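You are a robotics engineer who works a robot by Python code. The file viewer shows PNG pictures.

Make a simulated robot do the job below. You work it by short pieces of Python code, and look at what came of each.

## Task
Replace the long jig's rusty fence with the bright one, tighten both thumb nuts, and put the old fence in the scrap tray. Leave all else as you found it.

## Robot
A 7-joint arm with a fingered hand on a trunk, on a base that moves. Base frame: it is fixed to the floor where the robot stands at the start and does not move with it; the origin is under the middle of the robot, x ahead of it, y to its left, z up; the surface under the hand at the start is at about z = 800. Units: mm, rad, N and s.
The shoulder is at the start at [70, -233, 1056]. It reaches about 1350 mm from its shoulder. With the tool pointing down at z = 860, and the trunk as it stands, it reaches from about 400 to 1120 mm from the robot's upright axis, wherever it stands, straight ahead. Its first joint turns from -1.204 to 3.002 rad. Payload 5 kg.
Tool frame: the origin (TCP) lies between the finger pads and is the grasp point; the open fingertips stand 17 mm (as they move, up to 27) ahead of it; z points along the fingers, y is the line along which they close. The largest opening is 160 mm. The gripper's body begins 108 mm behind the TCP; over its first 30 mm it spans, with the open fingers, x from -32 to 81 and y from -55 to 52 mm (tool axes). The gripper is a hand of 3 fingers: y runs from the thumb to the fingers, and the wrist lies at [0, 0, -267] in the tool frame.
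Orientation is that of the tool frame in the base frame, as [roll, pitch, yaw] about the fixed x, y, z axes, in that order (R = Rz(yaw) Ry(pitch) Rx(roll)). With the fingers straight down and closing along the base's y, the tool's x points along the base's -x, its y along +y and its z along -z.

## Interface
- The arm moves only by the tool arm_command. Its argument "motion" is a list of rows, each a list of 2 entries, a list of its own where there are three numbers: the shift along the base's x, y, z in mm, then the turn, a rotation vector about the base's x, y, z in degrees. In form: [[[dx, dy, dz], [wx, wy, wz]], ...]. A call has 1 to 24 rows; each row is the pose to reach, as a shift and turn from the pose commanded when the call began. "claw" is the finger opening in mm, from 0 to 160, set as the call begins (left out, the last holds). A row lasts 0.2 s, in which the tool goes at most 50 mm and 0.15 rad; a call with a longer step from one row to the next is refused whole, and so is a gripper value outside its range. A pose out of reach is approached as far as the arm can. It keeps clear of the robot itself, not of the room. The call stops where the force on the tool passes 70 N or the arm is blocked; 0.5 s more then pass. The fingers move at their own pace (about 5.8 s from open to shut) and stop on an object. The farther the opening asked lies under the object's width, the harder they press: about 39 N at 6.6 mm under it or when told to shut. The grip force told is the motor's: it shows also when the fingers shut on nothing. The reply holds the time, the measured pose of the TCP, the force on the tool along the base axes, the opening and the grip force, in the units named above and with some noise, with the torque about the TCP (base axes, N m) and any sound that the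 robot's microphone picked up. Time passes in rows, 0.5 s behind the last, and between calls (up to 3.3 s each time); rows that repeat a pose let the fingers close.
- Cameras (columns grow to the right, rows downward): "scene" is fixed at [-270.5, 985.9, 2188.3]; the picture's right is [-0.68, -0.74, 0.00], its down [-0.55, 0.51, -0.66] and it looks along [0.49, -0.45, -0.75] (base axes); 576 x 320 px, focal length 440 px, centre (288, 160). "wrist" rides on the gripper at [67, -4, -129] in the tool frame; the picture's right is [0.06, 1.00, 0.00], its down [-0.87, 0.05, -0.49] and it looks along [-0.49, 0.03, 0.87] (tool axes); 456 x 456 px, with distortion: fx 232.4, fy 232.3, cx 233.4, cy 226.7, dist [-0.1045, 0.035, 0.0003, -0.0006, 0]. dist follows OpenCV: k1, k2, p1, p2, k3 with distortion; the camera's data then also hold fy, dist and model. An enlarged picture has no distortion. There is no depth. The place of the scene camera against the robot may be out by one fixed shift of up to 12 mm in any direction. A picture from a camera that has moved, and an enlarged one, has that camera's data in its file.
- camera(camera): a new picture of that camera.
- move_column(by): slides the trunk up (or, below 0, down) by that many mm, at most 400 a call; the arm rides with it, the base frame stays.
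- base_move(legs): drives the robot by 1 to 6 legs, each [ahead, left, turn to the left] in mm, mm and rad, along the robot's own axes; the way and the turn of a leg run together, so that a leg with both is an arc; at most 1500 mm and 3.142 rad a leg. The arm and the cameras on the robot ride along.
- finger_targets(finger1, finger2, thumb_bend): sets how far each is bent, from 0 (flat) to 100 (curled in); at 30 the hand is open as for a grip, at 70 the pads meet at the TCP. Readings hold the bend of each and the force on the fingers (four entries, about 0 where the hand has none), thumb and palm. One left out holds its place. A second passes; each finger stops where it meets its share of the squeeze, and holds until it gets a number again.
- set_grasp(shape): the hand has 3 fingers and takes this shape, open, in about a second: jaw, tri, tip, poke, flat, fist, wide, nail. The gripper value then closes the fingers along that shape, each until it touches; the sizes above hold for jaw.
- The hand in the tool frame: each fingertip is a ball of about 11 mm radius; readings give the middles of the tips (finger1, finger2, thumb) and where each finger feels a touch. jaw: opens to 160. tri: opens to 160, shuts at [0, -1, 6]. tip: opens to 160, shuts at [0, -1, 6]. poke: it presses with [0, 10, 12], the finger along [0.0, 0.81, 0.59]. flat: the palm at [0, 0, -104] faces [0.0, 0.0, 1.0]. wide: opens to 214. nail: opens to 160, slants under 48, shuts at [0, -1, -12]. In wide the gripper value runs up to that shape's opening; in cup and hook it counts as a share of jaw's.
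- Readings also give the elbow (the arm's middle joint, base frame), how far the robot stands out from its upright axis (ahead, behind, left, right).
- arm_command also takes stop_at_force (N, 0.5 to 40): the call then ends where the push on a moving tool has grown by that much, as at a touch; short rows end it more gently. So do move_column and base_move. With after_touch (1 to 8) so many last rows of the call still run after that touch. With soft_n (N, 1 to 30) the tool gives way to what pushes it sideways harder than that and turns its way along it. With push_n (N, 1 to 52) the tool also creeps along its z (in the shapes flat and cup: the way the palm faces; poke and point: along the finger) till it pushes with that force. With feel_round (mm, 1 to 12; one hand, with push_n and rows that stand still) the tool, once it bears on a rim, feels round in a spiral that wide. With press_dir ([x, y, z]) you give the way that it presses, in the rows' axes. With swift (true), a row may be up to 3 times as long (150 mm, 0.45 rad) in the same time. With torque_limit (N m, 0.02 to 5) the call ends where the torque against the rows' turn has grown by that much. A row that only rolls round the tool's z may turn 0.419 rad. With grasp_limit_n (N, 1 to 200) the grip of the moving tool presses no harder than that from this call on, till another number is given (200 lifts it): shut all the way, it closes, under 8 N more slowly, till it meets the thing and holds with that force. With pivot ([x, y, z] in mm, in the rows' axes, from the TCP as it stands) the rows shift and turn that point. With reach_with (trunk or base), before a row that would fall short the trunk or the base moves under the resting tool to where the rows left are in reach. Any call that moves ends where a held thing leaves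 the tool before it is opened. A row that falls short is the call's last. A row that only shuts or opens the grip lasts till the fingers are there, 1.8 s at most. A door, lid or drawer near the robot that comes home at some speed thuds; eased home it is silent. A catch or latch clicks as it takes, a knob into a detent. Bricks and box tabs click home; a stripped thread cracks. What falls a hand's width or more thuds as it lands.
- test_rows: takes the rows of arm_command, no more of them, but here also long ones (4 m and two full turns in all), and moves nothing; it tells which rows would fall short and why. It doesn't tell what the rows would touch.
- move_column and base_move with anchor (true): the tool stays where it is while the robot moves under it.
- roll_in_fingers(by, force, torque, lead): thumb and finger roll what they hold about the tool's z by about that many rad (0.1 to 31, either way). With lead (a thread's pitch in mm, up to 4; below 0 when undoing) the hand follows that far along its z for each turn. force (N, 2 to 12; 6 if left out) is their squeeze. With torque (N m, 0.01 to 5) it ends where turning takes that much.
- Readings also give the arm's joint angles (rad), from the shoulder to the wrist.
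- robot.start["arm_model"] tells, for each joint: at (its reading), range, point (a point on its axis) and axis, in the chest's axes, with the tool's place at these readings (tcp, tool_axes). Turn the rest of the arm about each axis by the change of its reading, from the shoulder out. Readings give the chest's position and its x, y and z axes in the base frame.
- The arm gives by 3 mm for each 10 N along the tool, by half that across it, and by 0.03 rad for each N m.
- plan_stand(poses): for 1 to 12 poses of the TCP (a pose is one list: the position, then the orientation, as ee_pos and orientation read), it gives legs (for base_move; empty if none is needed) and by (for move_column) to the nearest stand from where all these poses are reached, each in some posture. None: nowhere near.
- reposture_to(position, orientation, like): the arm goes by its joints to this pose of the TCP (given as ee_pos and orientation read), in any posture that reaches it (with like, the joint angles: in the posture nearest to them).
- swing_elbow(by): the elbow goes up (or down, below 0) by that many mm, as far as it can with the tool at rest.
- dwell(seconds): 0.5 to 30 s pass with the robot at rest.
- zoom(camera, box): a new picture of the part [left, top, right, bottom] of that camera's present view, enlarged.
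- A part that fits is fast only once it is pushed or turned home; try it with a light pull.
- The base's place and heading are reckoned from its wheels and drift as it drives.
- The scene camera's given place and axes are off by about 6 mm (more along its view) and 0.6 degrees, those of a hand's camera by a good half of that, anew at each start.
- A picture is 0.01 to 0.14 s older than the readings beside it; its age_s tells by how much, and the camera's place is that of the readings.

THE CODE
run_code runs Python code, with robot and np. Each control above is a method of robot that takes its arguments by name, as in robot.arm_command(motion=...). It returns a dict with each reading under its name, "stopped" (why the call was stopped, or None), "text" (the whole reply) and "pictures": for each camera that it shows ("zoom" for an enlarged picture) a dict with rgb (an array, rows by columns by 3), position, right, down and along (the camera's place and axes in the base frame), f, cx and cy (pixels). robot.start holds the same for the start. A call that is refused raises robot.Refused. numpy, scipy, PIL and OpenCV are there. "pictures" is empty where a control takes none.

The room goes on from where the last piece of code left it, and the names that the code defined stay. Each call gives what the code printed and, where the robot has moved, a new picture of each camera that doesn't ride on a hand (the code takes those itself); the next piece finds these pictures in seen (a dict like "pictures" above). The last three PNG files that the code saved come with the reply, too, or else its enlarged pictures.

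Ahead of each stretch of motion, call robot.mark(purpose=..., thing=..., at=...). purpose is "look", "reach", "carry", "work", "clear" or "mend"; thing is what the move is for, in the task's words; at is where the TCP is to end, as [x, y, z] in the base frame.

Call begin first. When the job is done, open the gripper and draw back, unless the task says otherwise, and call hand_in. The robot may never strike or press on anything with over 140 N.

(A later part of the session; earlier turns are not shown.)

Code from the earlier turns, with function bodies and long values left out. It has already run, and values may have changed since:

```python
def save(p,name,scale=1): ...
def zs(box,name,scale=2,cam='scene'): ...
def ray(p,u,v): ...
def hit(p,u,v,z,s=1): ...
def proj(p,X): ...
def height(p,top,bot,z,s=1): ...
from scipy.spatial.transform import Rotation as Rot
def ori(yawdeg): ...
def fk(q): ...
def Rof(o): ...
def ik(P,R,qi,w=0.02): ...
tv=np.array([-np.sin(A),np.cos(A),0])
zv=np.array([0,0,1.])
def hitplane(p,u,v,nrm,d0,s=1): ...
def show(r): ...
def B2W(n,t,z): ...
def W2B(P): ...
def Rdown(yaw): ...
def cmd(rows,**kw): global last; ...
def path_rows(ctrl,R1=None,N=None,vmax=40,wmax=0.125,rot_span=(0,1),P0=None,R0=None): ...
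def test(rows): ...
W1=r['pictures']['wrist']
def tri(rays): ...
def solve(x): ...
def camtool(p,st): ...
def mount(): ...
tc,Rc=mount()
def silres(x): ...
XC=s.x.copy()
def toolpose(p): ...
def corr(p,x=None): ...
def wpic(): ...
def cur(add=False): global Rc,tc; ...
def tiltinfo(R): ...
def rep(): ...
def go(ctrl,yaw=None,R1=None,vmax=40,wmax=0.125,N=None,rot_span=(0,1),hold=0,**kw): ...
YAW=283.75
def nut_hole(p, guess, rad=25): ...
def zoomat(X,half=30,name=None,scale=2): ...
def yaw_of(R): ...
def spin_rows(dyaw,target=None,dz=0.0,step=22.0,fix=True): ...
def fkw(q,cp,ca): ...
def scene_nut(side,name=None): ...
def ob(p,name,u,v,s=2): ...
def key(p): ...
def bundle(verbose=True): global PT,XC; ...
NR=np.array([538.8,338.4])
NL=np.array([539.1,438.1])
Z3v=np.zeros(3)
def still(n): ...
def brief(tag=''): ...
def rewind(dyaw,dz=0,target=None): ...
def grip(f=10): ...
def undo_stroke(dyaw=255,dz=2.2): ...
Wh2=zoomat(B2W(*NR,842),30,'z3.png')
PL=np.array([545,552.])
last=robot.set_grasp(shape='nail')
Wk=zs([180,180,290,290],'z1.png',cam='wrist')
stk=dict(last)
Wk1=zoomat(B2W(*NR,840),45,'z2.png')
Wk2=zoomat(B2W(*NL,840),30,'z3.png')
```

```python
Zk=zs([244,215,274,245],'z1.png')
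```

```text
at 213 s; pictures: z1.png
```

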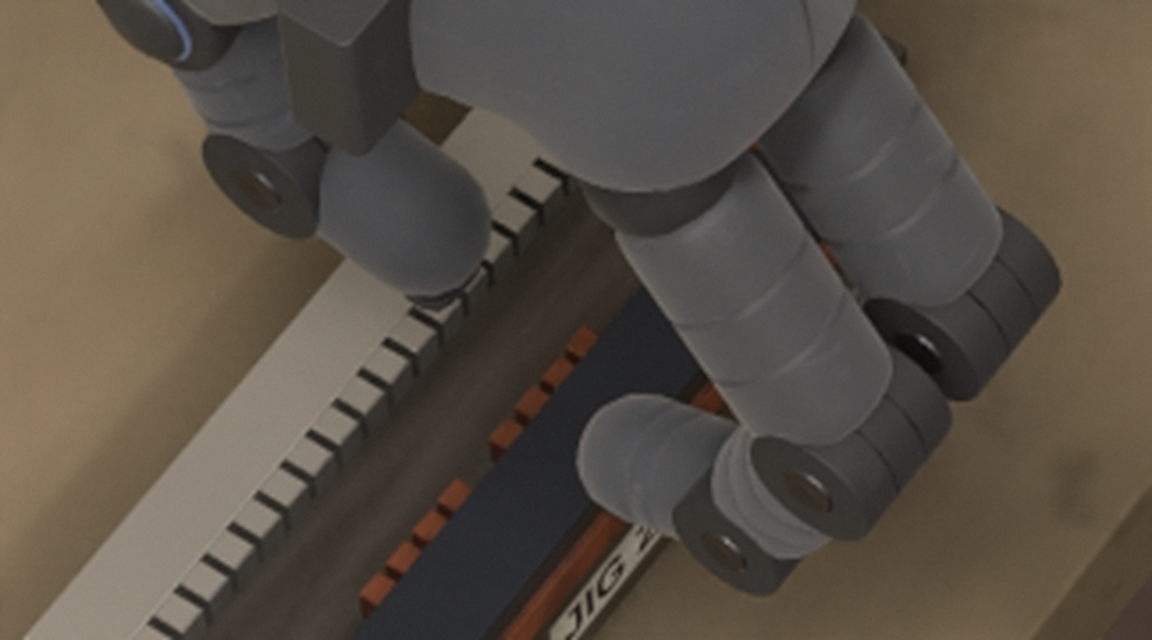

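```python
def tray_(p,u,v,s=2):
    R=Rot.from_rotvec(XC[3:6]).as_matrix()@Rc; o=tc+XC[:3]
    d=R@np.array([(u/s-p['cx'])/p['f'],(v/s-p['cy'])/p['f'],1]); return o,d/np.linalg.norm(d)
def thit(p,u,v,z,s=2):
    o,d=tray_(p,u,v,s); return o+d*(z-o[2])/d[2]
for z in (-2,0,2):
    print(z,'thumb nail',thit(Wk,175,235,z),thit(Wk,189,275,z),thit(Wk,135,219,z),'f2 nail',thit(Wk,722,441,z),thit(Wk,706,480,z),thit(Wk,762,433,z),'f1',thit(Wk,783,82,z),thit(Wk,822,72,z))
print(stk['fingertips'])
c1,c2=corr(Wk1),corr(Wk2)
for z in (844,845,846): a=hit(c1,478.5,472,z,2); b=hit(c2,483,503,z,2); print('stud',W2B(a),W2B(b),np.linalg.norm(a-b), 'top dia',np.linalg.norm(hit(c1,448,472,z,2)-hit(c1,510,472,z,2)),np.linalg.norm(hit(c1,430,470,z,2)-hit(c1,526,470,z,2)))
for z in (838,839,840): a=hit(c1,470,456,z,2); b=hit(c2,474,446,z,2); print('hole',W2B(a),W2B(b),np.linalg.norm(a-b),np.linalg.norm(hit(c1,416,456,z,2)-hit(c1,525,456,z,2)))
print('bar',[W2B(hit(c,u,v,839,2)) for c,u,v in [(c1,343,192),(c1,624,206),(c2,308,657),(c2,612,668)]])
print('fence',[W2B(hit(c,u,v,832.5,2)) for c,u,v in [(c1,348,8),(c1,658,27),(c2,292,709),(c2,615,722),(c1,245,466),(c2,196,689)]])
ch=corr(Wh2); X,e=tri([ray(c1,478.5/2,472/2),ray(ch,453.5/2,497/2)]); print('stud tri',W2B(X),e)
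T=hit(ch,748,318,839,2); print('bar thick',W2B(T),W2B(hitplane(ch,771,207,tv,T@tv,2)))
T=hit(ch,470,409,839,2); print('stud h',W2B(T),W2B(hitplane(ch,453.5,497,tv,T@tv,2)))
```

```text
-2 thumb nail [  6.72 -21.87  -2.  ] [  3.46 -20.84  -2.  ] [  7.85 -24.81  -2.  ] f2 nail [-8.71 21.15 -2.  ] [-12.4   20.36  -2.  ] [-7.79 24.21 -2.  ] f1 [21.28 21.51 -2.  ] [22.19 24.18 -2.  ]
0 thumb nail [  5.77 -22.11   0.  ] [  2.47 -21.07   0.  ] [  6.92 -25.1    0.  ] f2 nail [-9.89 21.58  0.  ] [-13.65  20.77   0.  ] [-8.96 24.68  0.  ] f1 [20.56 21.95  0.  ] [21.49 24.65  0.  ]
2 thumb nail [  4.83 -22.35   2.  ] [  1.47 -21.3    2.  ] [  5.99 -25.39   2.  ] f2 nail [-11.08  22.     2.  ] [-14.89  21.19   2.  ] [-10.13  25.15   2.  ] f1 [19.85 22.38  2.  ] [20.78 25.12  2.  ]
[[14.9, 26.9, -12.1], [-15.1, 27.5, -11.4], [-0.4, -28.9, -13.3]]
stud [537.6  338.22 844.  ] [537.78 438.54 844.  ] 100.31551349138891 top dia 4.0600414697172935 6.2839025900572905
stud [537.64 338.1  845.  ] [537.81 437.77 845.  ] 99.67249611716603 top dia 4.034016808982073 6.243623091875014
stud [537.67 337.98 846.  ] [537.85 437.01 846.  ] 99.02947874294316 top dia 4.007992148246836 6.203343593692791
hole [538.02 337.95 838.  ] [538.27 439.08 838.  ] 101.13000332552241 7.387736198702995
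hole [538.05 337.84 839.  ] [538.3  438.35 839.  ] 100.5057728283358 7.342134991457354
hole [538.08 337.73 840.  ] [538.33 437.61 840.  ] 99.88154233114905 7.296533784211714
bar [array([547.12, 322.63, 839.  ]), array([529.11, 322.51, 839.  ]), array([547.35, 454.09, 839.  ]), array([529.42, 454.1 , 839.  ])]
fence [array([547.31, 312.34, 832.5 ]), array([527.32, 312.37, 832.5 ]), array([548.41, 463.67, 832.5 ]), array([528.4 , 463.79, 832.5 ]), array([553.57, 340.01, 832.5 ]), array([554.34, 462.35, 832.5 ])]
stud tri [538.03 338.18 845.27] [-0.2   0.34  0.05  0.1  -0.18 -0.34]
bar thick [529.34 324.45 839.  ] [529.39 324.45 832.06]
stud h [538.31 340.3  839.  ] [537.82 340.3  844.  ]
at 213 s; pictures: none, as the robot has not moved
```

```python
robot.mark(purpose='reach',thing='clamp bar',at=list(B2W(538.3,388.3,835.3)))
go([(538.25,388.3,850),(538.25,388.3,835.4)],yaw=283.9,vmax=9,claw=26)
print(last.get('touch'))
cmd(still(5),claw=0,grasp_limit_n=12); rep(); print(last.get('touch'),last.get('mean force'))
Wl=zs([130,100,350,320],'z1.png',cam='wrist'); zs([240,212,280,252],'z2.png')
```

```text
TCP [539.26 387.48 835.46] yaw 283.95 z-axis(n,t) [0.14 0.15] | stop None t 214.3 F [-0.63 -0.05  0.2 ] T [ 0.01 -0.03 -0.01] gap 26.6 grip 0.1 [0.1, 0.0, 0.0, 0.0, 0.0, 0.0] [[14.9, 24.0, -10.6], [-14.6, 24.3, -12.2], [-0.2, -25.3, -13.2]] q7 0.216
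None
TCP [539.24 387.42 835.28] yaw 284.10 z-axis(n,t) [0.21 0.17] | stop None t 216.5 F [-2.33 -0.24  1.9 ] T [ 0.02  0.03 -0.01] gap 12.8 grip 4.9 [2.5, 2.1, 0.0, 0.0, 2.1, 0.0] [[15.5, 17.9, -12.4], [-15.1, 17.7, -12.1], [0.3, -16.3, -14.2]] q7 0.218
[[15.6, 10.4, -4.6], [-14.3, 10.0, -5.1], [-1.2, -8.2, -2.9]] [-0.75, -0.21, 1.31]
at 217 s; pictures: scene, z1.png, z2.png
```

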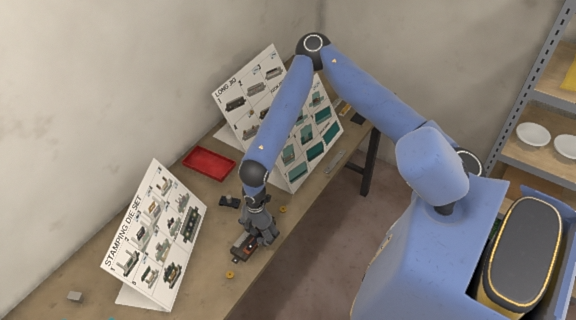

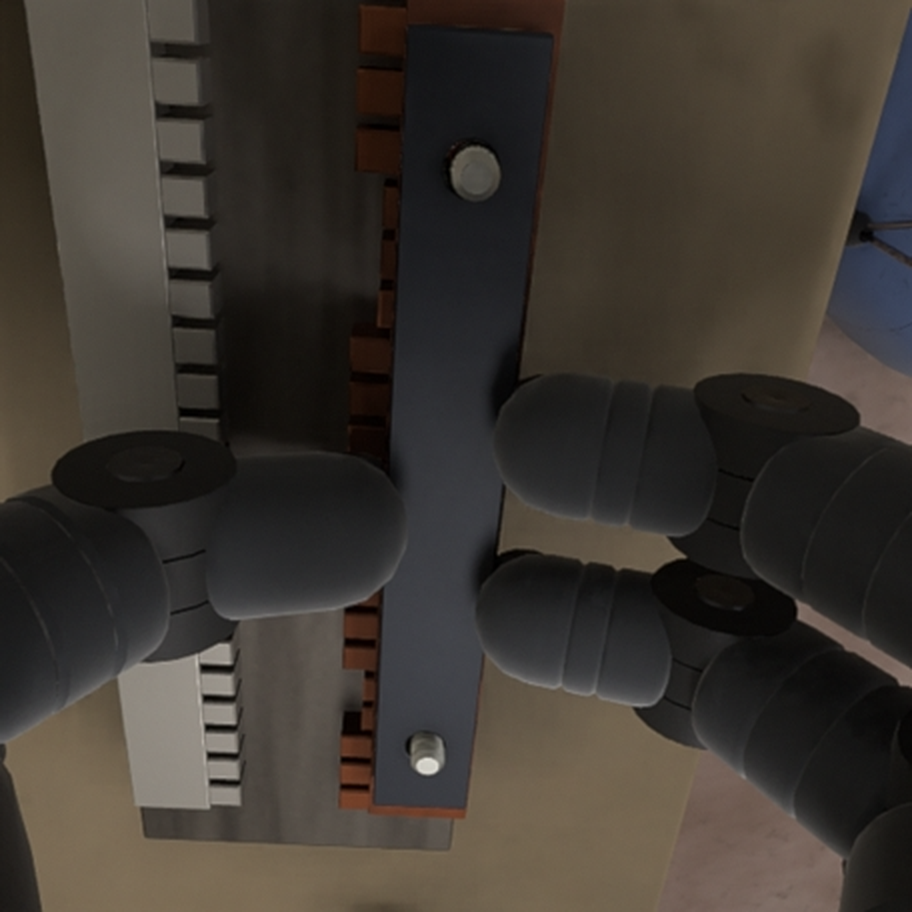

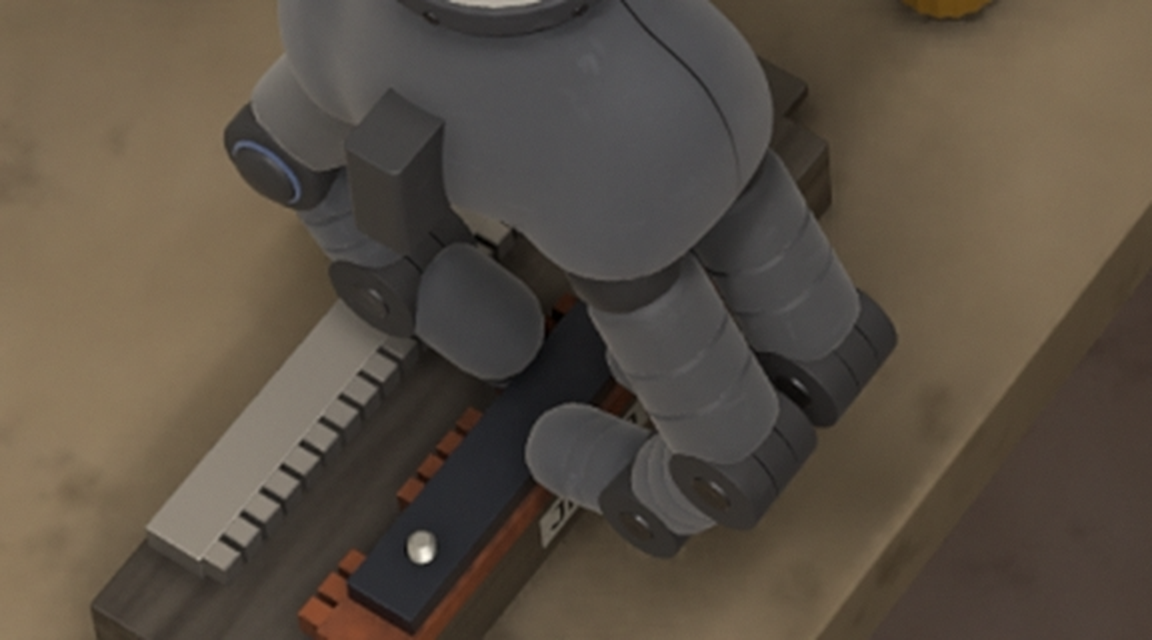

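```python
robot.mark(purpose='carry',thing='clamp bar',at=list(B2W(538.3,388.3,850)))
cmd([(zv*z,Z3v) for z in (0.5,1.5,3,5,8,11,13)],stop_at_force=10); rep(); print(last.get('touch'))
Wm=zs([130,100,350,320],'z1.png',cam='wrist'); zs([240,212,280,252],'z2.png')
```

```text
TCP [539.19 387.19 848.38] yaw 283.99 z-axis(n,t) [0.25 0.18] | stop None t 218.2 F [-0.34  0.29 -1.1 ] T [-0.01 -0.02  0.  ] gap 10.8 grip 12.2 [3.9, 4.3, 0.0, 0.1, 8.0, 0.0] [[15.4, 17.6, -10.1], [-14.9, 16.8, -11.4], [0.1, -15.2, -12.3]] q7 0.222
[[16.3, 11.3, -2.1], [-15.4, 10.8, -2.3], [-0.2, -5.7, -2.3]]
at 218 s; pictures: scene, z1.png, z2.png
```

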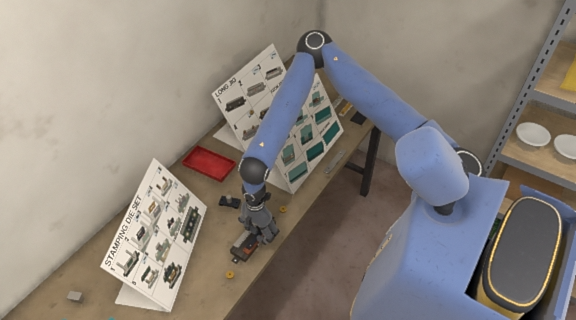

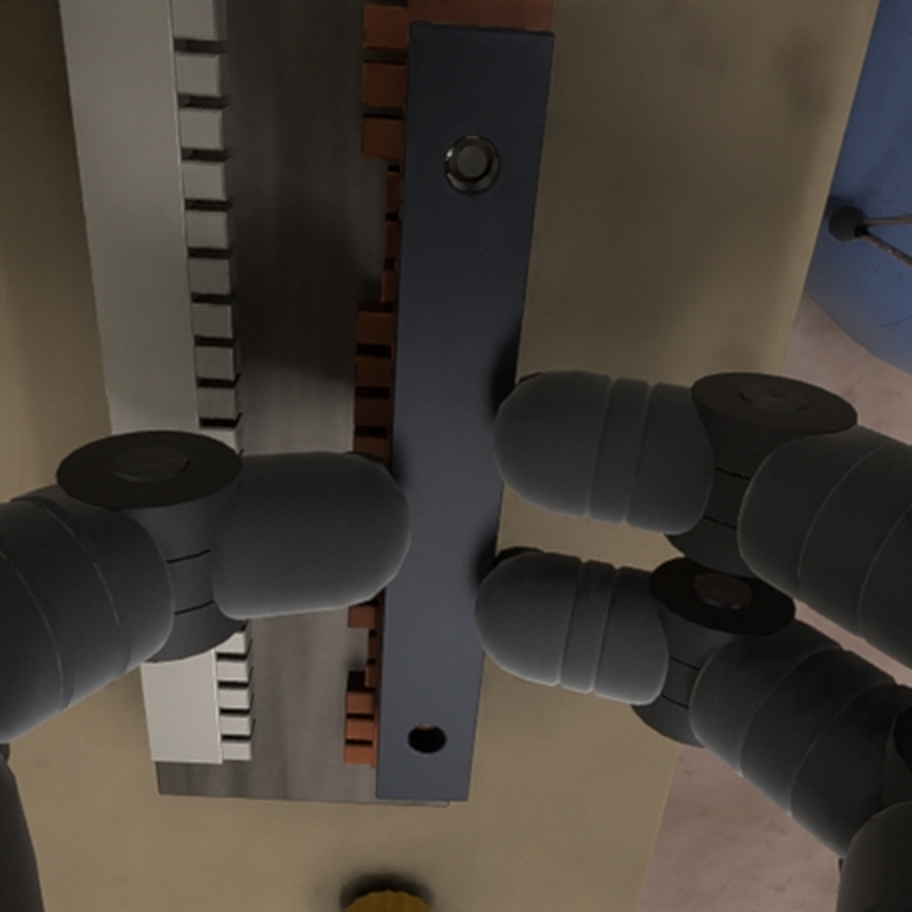

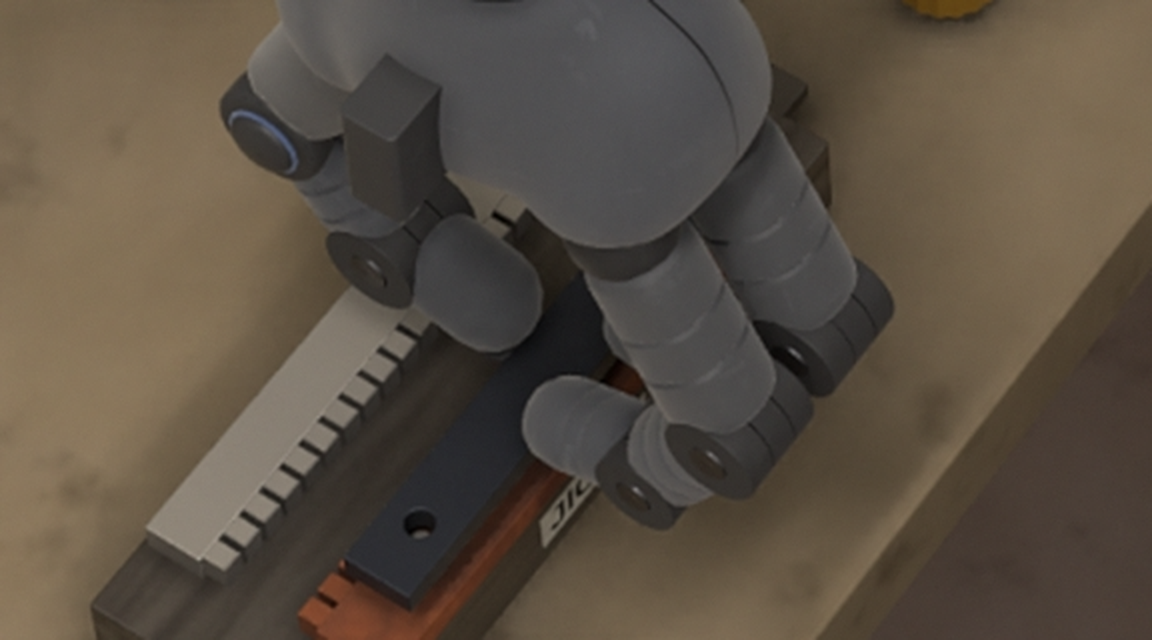

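```python
c=corr(W1); print([W2B(hit(c,u,v,800.5,2)) for u,v in [(157,293),(113,217),(25,343)]],'die card',[W2B(hit(c,u,v,800.5,2)) for u,v in [(12,391),(344,750)]],'edge',[W2B(hit(c,u,v,800.5,2)) for u,v in [(600,195),(515,660)]])
PB=np.array([672,415.])
robot.mark(purpose='carry',thing='clamp bar',at=list(B2W(*PB,804)))
go([(545,389,880),(660,413,885),(*PB,870),(*PB,810)],yaw=283.9,vmax=25)
go([(*PB,799)],N=6,stop_at_force=2.5); print(last.get('touch'))
Wm=zs([130,100,350,320],'z1.png',cam='wrist'); zs([205,190,285,270],'z2.png')
```

```text
[array([693.42, 316.41, 800.5 ]), array([707.45, 279.38, 800.5 ]), array([780.94, 347.49, 800.5 ])] die card [array([802.12, 378.37, 800.5 ]), array([626.45, 765.1 , 800.5 ])] edge [array([466.35, 258.36, 800.5 ]), array([468.51, 602.35, 800.5 ])]
TCP [672.11 413.19 810.11] yaw 283.96 z-axis(n,t) [ 0.06 -0.15] | stop None t 220.7 F [ 1.26 -0.31 -1.  ] T [-0.01  0.01  0.01] gap 10.8 grip 12.2 [4.3, 4.6, 0.1, 0.1, 8.9, 0.0] [[15.4, 17.6, -10.1], [-14.9, 16.8, -11.4], [0.1, -15.2, -12.3]] q7 -0.023
TCP [671.58 416.04 805.05] yaw 283.98 z-axis(n,t) [ 0.01 -0.21] | stop stopped in row 6: the force on the tool changed by as much as was asked; the commanded pose now lies on the row's line, as far along as the tool got t 222.3 F [ 0.27 -0.17 -0.6 ] T [0.01 0.02 0.01] gap 10.9 grip 11.9 [4.6, 5.1, 0.0, 0.1, 9.6, 0.0] [[14.8, 16.6, -11.5], [-14.6, 16.7, -12.4], [0.1, -15.2, -12.3]] q7 -0.026
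[[15.8, 9.5, -2.2], [-15.0, 9.8, -2.5], [0.8, -8.0, -2.3]]
at 222 s; pictures: scene, z1.png, z2.png
```

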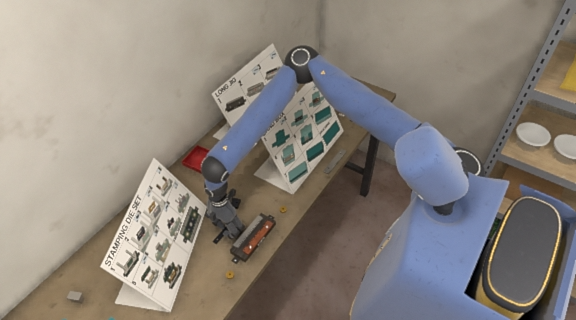

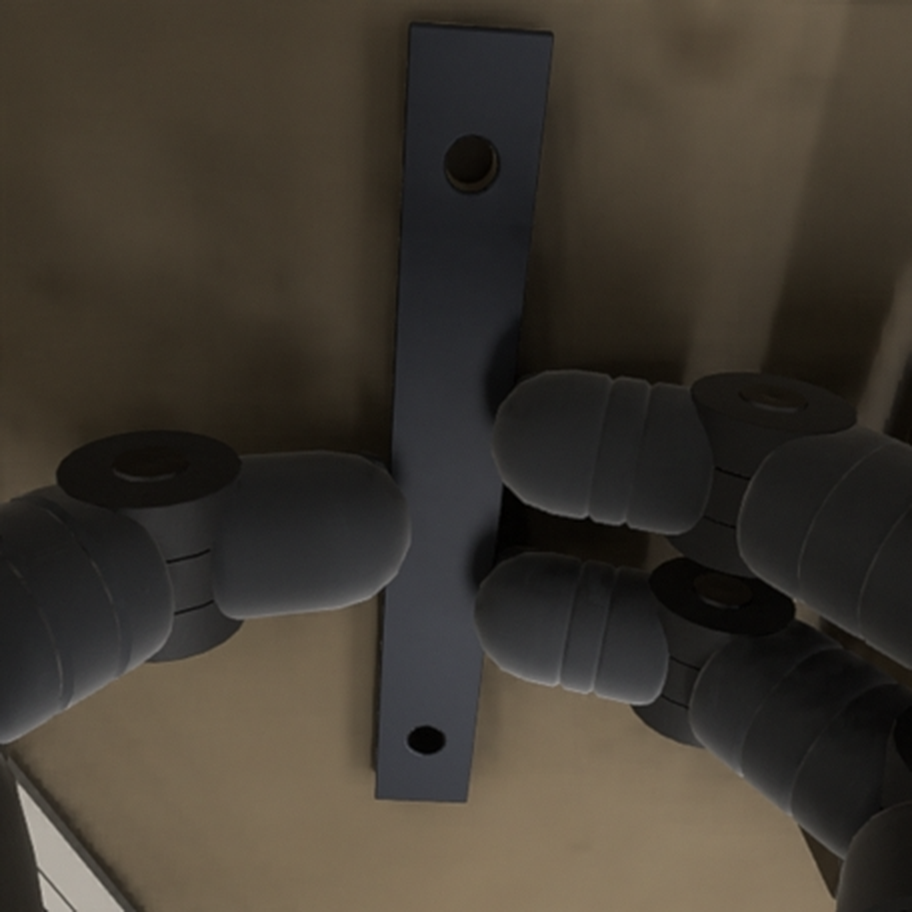

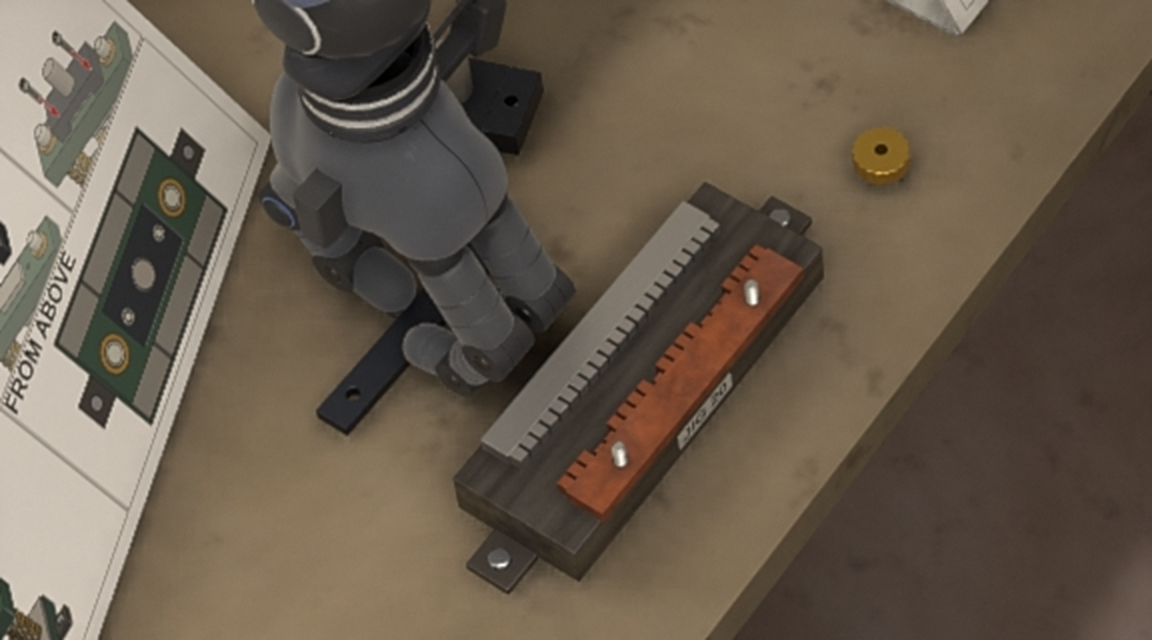

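```python
robot.mark(purpose='clear',thing='clamp bar',at=list(B2W(*PB,840)))
cmd(still(3),claw=26); brief('open')
robot.mark(purpose='reach',thing='rusty fence',at=list(B2W(541,387.5,827.6)))
go([(*PB,885),(650,410,895),(541,387.5,890),(541,387.5,842)],yaw=283.6,vmax=28,claw=35)
Wn1=zoomat(B2W(*NR,836),55,'z1.png'); Wn2=zoomat(B2W(*NL,836),35,'z2.png'); zs([205,190,285,270],'z3.png')
```

```text
open TCP [673.25 417.08 803.84] stop None t 223.8 F [ 0.12  0.25 -0.19] Tz -0.01 gap 24.1 [0.0, 0.1, 0.0, 0.1, 0.0, 0.1] q7 -0.026 
TCP [539.36 386.86 841.82] yaw 283.45 z-axis(n,t) [-0.25  0.09] | stop None t 226.3 F [0.44 0.1  0.2 ] T [-0.03 -0.02 -0.01] gap 31.9 grip 0.1 [0.1, 0.0, 0.0, 0.1, 0.0, 0.1] [[15.0, 28.0, -10.8], [-14.9, 28.3, -11.6], [-0.4, -28.9, -13.4]] q7 0.222
at 226 s; pictures: scene, z1.png, z2.png, z3.png
```

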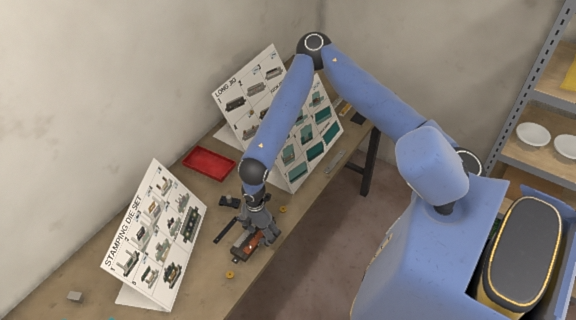

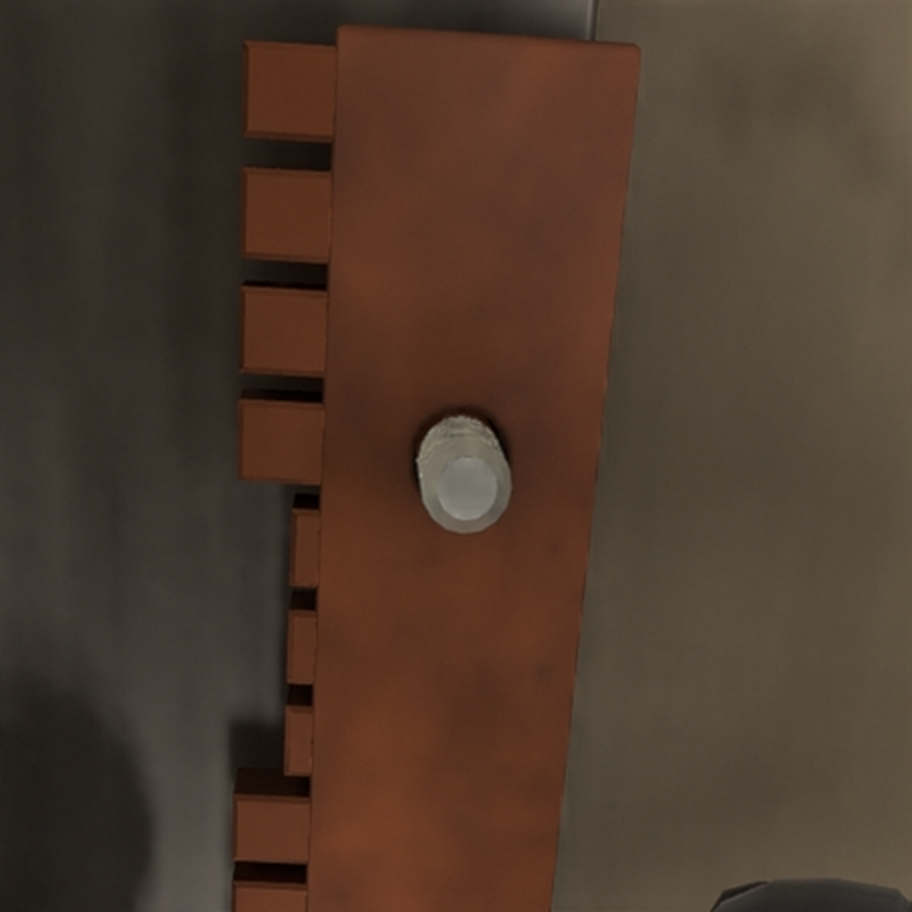

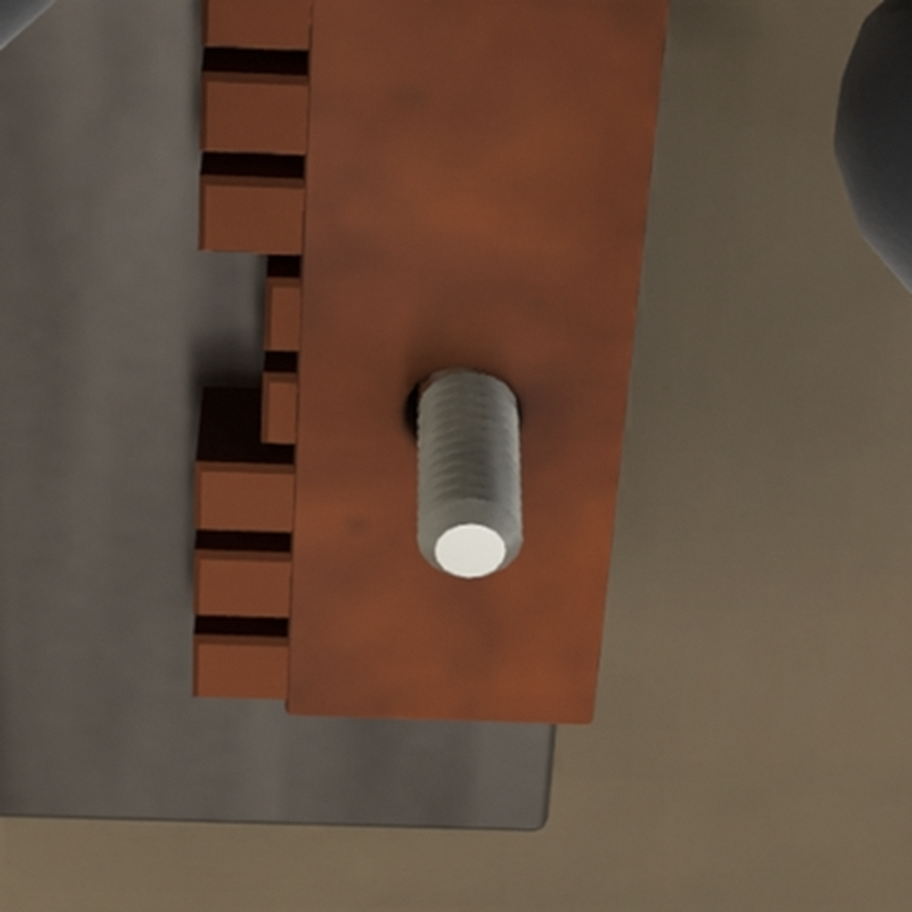

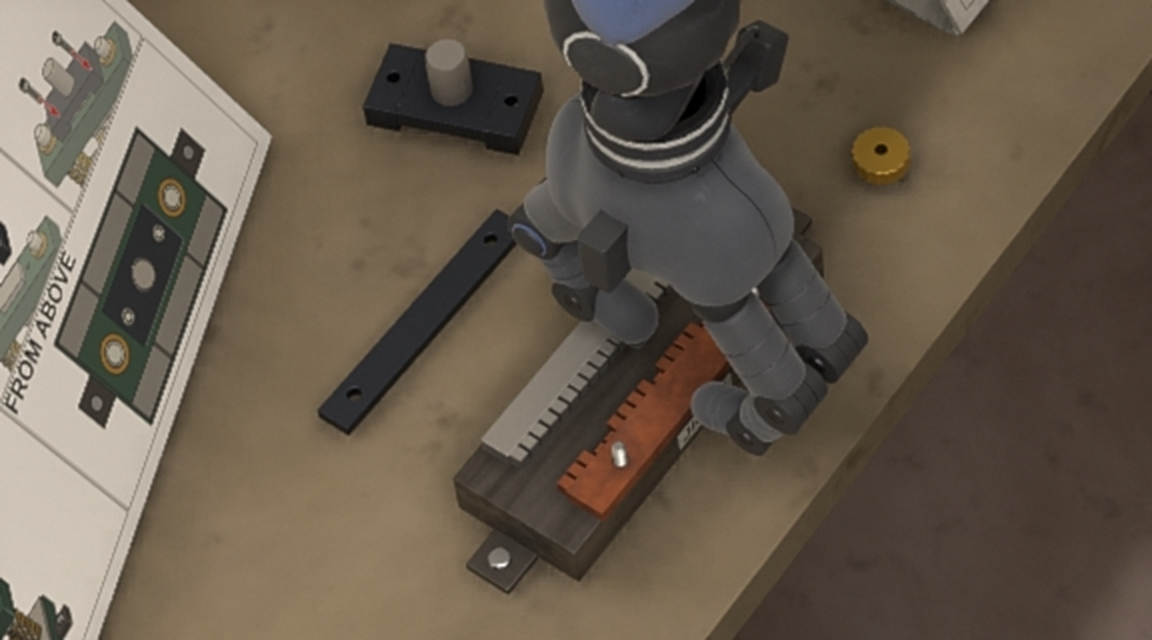

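```python
c1,c2=corr(Wn1),corr(Wn2)
def pairz(c1,a,c2,b,L=100,s=2):
    from scipy.optimize import brentq
    z=brentq(lambda z:np.linalg.norm(hit(c1,*a,z,s)-hit(c2,*b,z,s))-L,700,c1['position'][2]-20); return W2B(hit(c1,*a,z,s)),W2B(hit(c2,*b,z,s))
sa,sb=pairz(c1,(468,487),c2,(470,550)); print(sa,sb); zt=sa[2]-12
F=[W2B(hit(c,u,v,zt,2)) for c,u,v in [(c1,641,47),(c2,593,724),(c1,243,45),(c2,193,696)]]; print(F)
fc=np.mean(F,0); yw=284-np.degrees(np.arctan2(F[1][0]-F[0][0],F[1][1]-F[0][1])); print(fc,yw)
assert abs(fc[0]-541)<2 and abs(zt-832.7)<2
go([(fc[0]-0.2,fc[1]-1,838),(fc[0]-0.2,fc[1]-1,zt-5.4)],yaw=yw,N=7,claw=22,stop_at_force=4); print(last.get('touch'))
if last['stopped'] is None:
    cmd(still(5),claw=0,grasp_limit_n=16); rep(); print(last.get('touch'),last.get('mean force'))
Wl=zs([130,85,360,315],'z1.png',cam='wrist'); zs([240,212,280,252],'z2.png')
```

```text
[538.4  338.08 844.36] [538.55 438.08 844.36]
[array([528.35, 312.16, 832.36]), array([529.13, 463.93, 832.36]), array([554.37, 313.39, 832.36]), array([555.11, 462.52, 832.36])]
[541.74 388.   832.36] 283.70647987923456
TCP [542.31 387.23 831.1 ] yaw 283.41 z-axis(n,t) [0.44 0.03] | stop stopped in row 7: the force on the tool changed by as much as was asked; the commanded pose now lies on the row's line, as far along as the tool got t 228.1 F [-0.56 -0.58  1.2 ] T [ 0.03 -0.01  0.  ] gap 21.4 grip 0.0 [0.0, 0.0, 0.1, 0.0, 1.4, 0.0] [[14.8, 21.8, -11.1], [-14.7, 22.2, -10.6], [-0.7, -23.8, -13.3]] q7 0.218
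[None, None, [-0.2, -32.9, -2.9]]
at 228 s; pictures: scene, z1.png, z2.png
```

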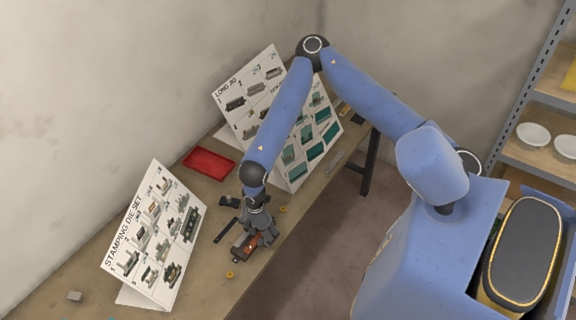

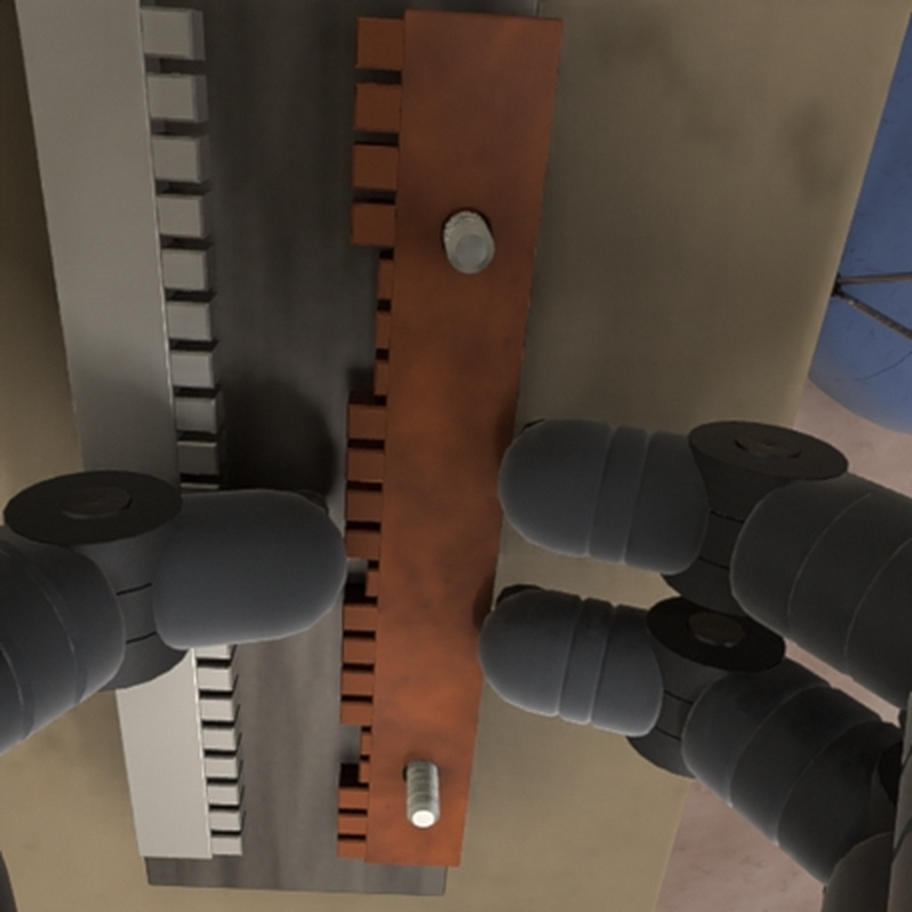

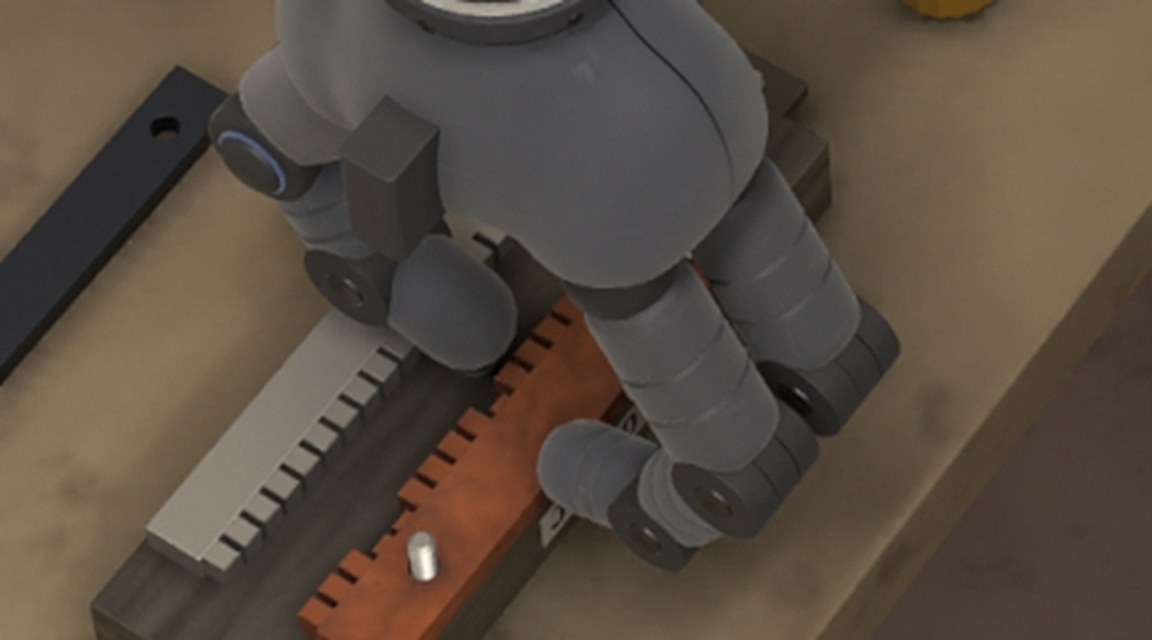

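```python
d=B2W(-1.0,0,-1.3)
cmd([(d*s,Z3v) for s in (0.1,0.4,0.8,1,1,1,1)],claw=0,grasp_limit_n=16); rep(); print(last.get('touch'),last.get('mean force'))
robot.mark(purpose='carry',thing='rusty fence',at=list(B2W(541,387.5,856)))
cmd([(zv*z,Z3v) for z in (0.5,1.5,3,5,8,11)],stop_at_force=10); rep(); print(last.get('touch'))
Wl=zs([130,85,360,315],'z1.png',cam='wrist'); zs([240,212,280,252],'z2.png')
```

```text
TCP [539.59 386.08 831.69] yaw 283.55 z-axis(n,t) [0.33 0.18] | stop None t 230.3 F [ 1.29 -0.22  3.9 ] T [-0.02 -0.    0.1 ] gap 17.6 grip 16.4 [6.5, 6.5, 0.0, 0.0, 13.7, 0.0] [[14.9, 19.3, -11.9], [-15.1, 19.4, -11.8], [-0.4, -22.4, -14.2]] q7 0.22
[[14.3, 12.1, -2.8], [-16.8, 11.8, -3.2], [3.1, -13.9, -1.7]] [1.15, -0.04, 3.2]
TCP [539.89 387.16 838.37] yaw 283.91 z-axis(n,t) [ 0.1 -0.1] | stop None t 231.9 F [ 0.51 -2.5  -3.5 ] T [ 0.05 -0.02  0.02] gap 15.8 grip 15.8 [5.9, 5.9, 0.1, 0.0, 12.3, 0.0] [[15.0, 18.5, -11.1], [-15.0, 18.9, -10.9], [-0.6, -21.1, -13.0]] q7 0.216
[[14.6, 12.1, -1.0], [-16.0, 12.6, -1.6], [1.0, -14.1, -0.8]]
at 232 s; pictures: scene, z1.png, z2.png
```

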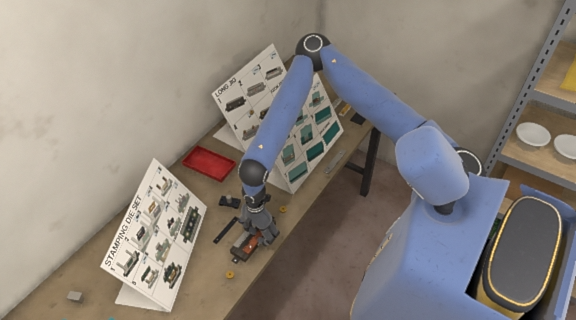

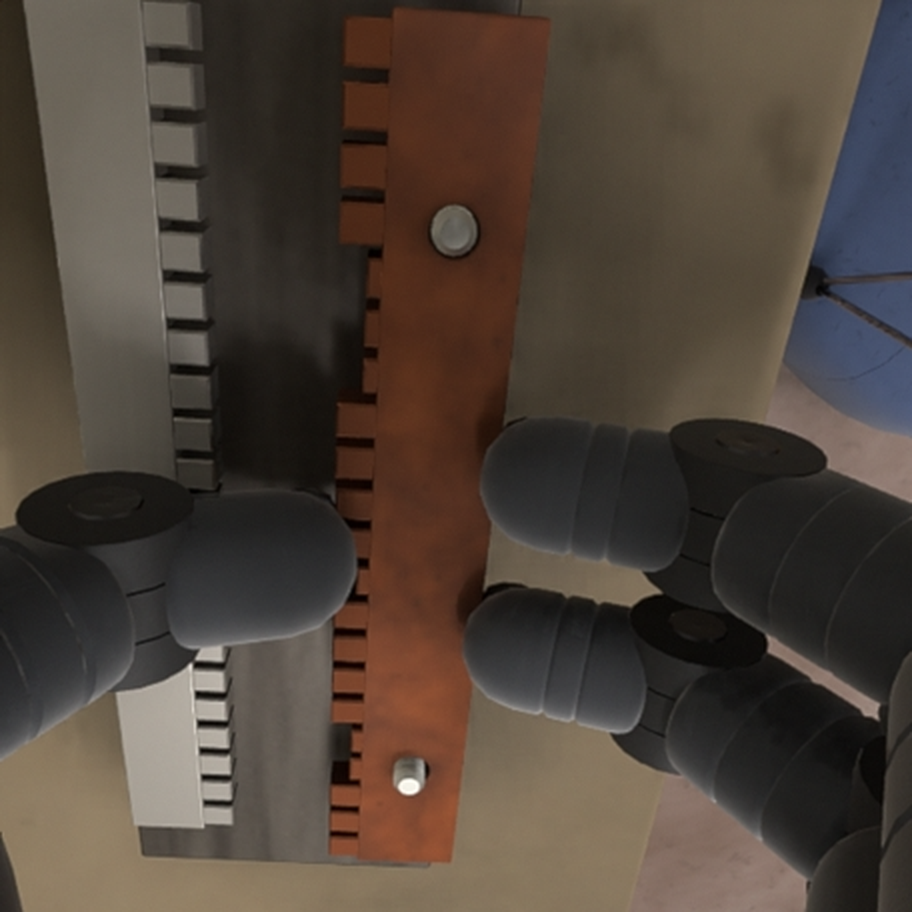

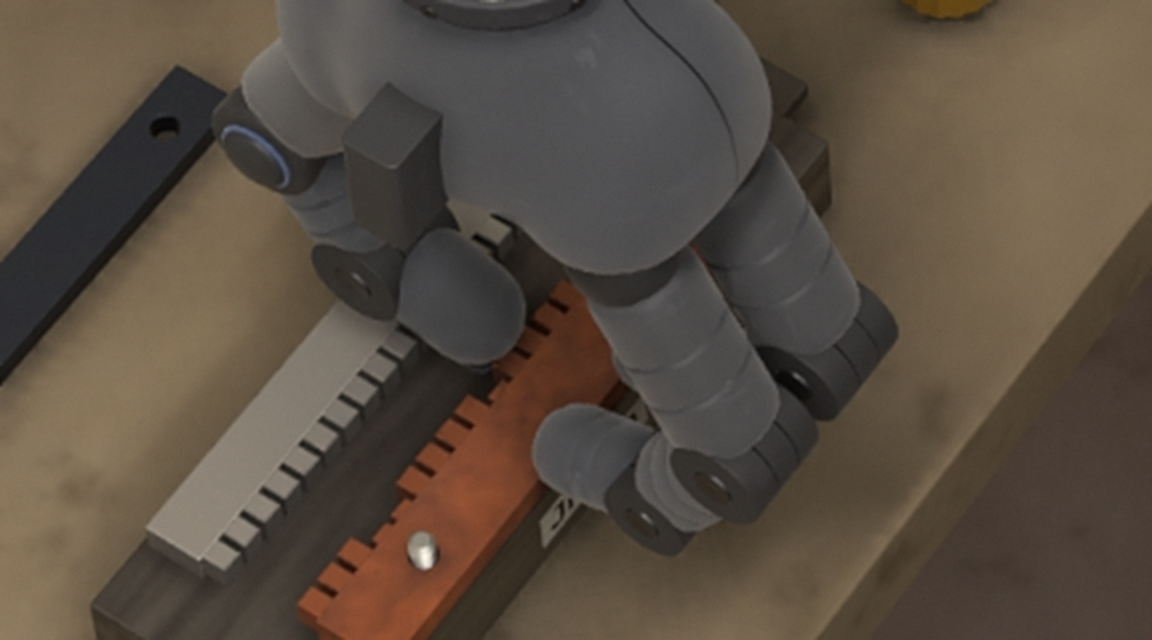

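```python
def thitx(p,u,v,x,s=2):
    o,d=tray_(p,u,v,s); return o+d*(x-o[0])/d[0]
print(thitx(Wl,105,503,14),thitx(Wl,18,507,14),thitx(Wl,748,445,28),thitx(Wl,826,455,28))
cmd([(B2W(0.1,-0.7,z),Z3v) for z in (2,5,9,13,17,20)],stop_at_force=10); brief('lift'); print(last.get('touch'))
TR=np.array([927,207.])
robot.mark(purpose='carry',thing='rusty fence',at=list(B2W(*TR,815)))
go([(545,385,925),(800,290,930),(*TR,915),(*TR,858)],yaw=199,vmax=30,rot_span=(0.08,0.95)); print(W2B(last['elbow']),last['joint angles'])
Wo=wpic(); save(Wo,'w.png',2); zs([160,110,260,200],'z2.png')
```

```text
[ 14.   -43.98 -22.65] [ 14.   -54.75 -25.22] [ 28.    41.33 -23.91] [ 28.    50.85 -25.97]
lift TCP [541.38 387.96 859.62] stop None t 233.5 F [-0.24  0.27 -1.8 ] Tz 0.01 gap 15.7 [6.3, 6.5, 0.0, 0.0, 12.4, 0.1] q7 0.218 
[[15.0, 12.5, -1.1], [-15.5, 12.7, -1.3], [0.7, -12.7, -1.4]]
TCP [927.02 205.05 857.12] yaw 198.86 z-axis(n,t) [-0.47  0.34] | stop None t 238.2 F [ 0.32 -0.39 -2.7 ] T [ 0.01  0.01 -0.01] gap 15.7 grip 16.4 [6.2, 6.2, 0.1, 0.0, 12.3, 0.0] [[15.0, 18.5, -11.1], [-15.0, 18.9, -10.9], [-0.6, -21.1, -13.0]] q7 0.747
[ 568.95  -15.5  1328.1 ] [1.77, 0.298, -2.065, 1.117, -1.258, 0.363, 0.747]
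at 238 s; pictures: scene, w.png, z2.png
```

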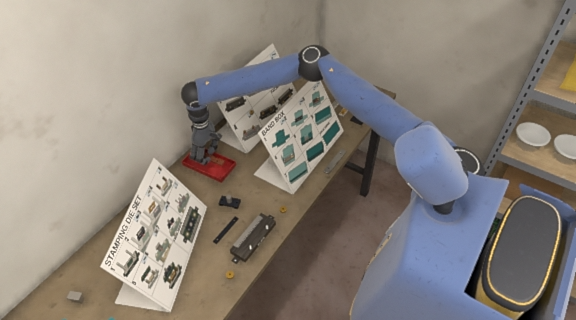

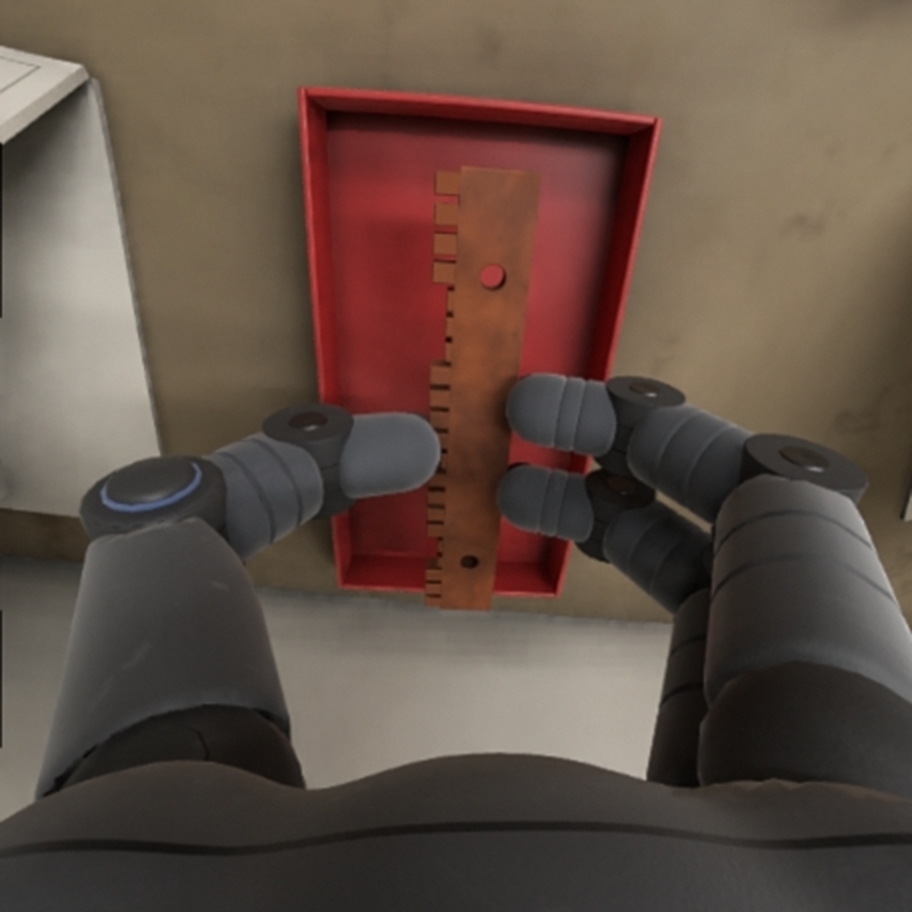

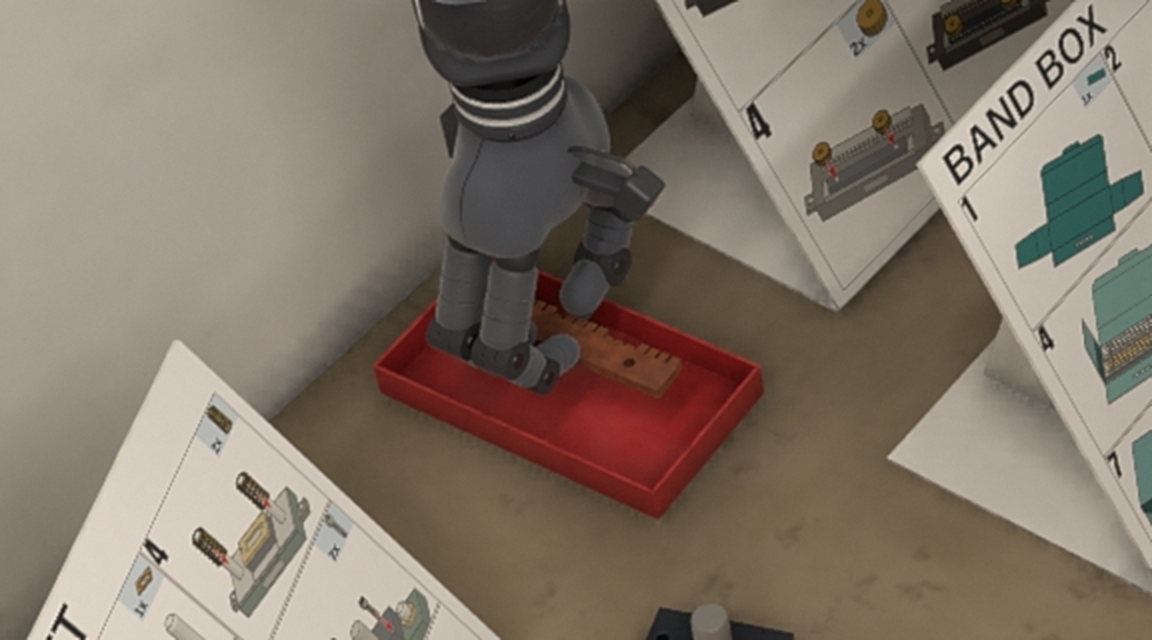

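```python
c=corr(Wo); K=[W2B(hit(c,u,v,826.5,2)) for u,v in [(300,88),(661,119),(561,595),(337,589)]]; print(K); kc=np.mean(K,0); print(kc,np.linalg.norm(K[0]-K[1]),np.linalg.norm(K[1]-K[2]))
assert np.linalg.norm(kc[:2]-TR)<10
go([(kc[0],kc[1]+1.5,840),(kc[0],kc[1]+1.5,815.5)],yaw=199,N=10,stop_at_force=3); print(last.get('touch'))
save(wpic(),'w.png',2); zs([170,125,250,195],'z2.png')
```

```text
[array([837.15, 142.06, 826.5 ]), array([828.85, 248.14, 826.5 ]), array([1022.05,  264.35,  826.5 ]), array([1032.73,  156.09,  826.5 ])]
[930.2  202.66 826.5 ] 106.40324665856181 193.87617255435745
TCP [931.68 205.14 816.22] yaw 198.94 z-axis(n,t) [ 0.38 -0.14] | stop None t 240.7 F [-0.22 -0.87 -1.8 ] T [0.01 0.01 0.  ] gap 15.7 grip 15.8 [6.4, 6.5, 0.0, 0.1, 12.3, 0.1] [[15.0, 18.5, -11.1], [-15.0, 18.9, -10.9], [-0.6, -21.1, -13.0]] q7 0.75
[[15.4, 13.1, -0.1], [-15.3, 12.8, -1.3], [-0.3, -12.2, -1.3]]
at 241 s; pictures: scene, w.png, z2.png
```

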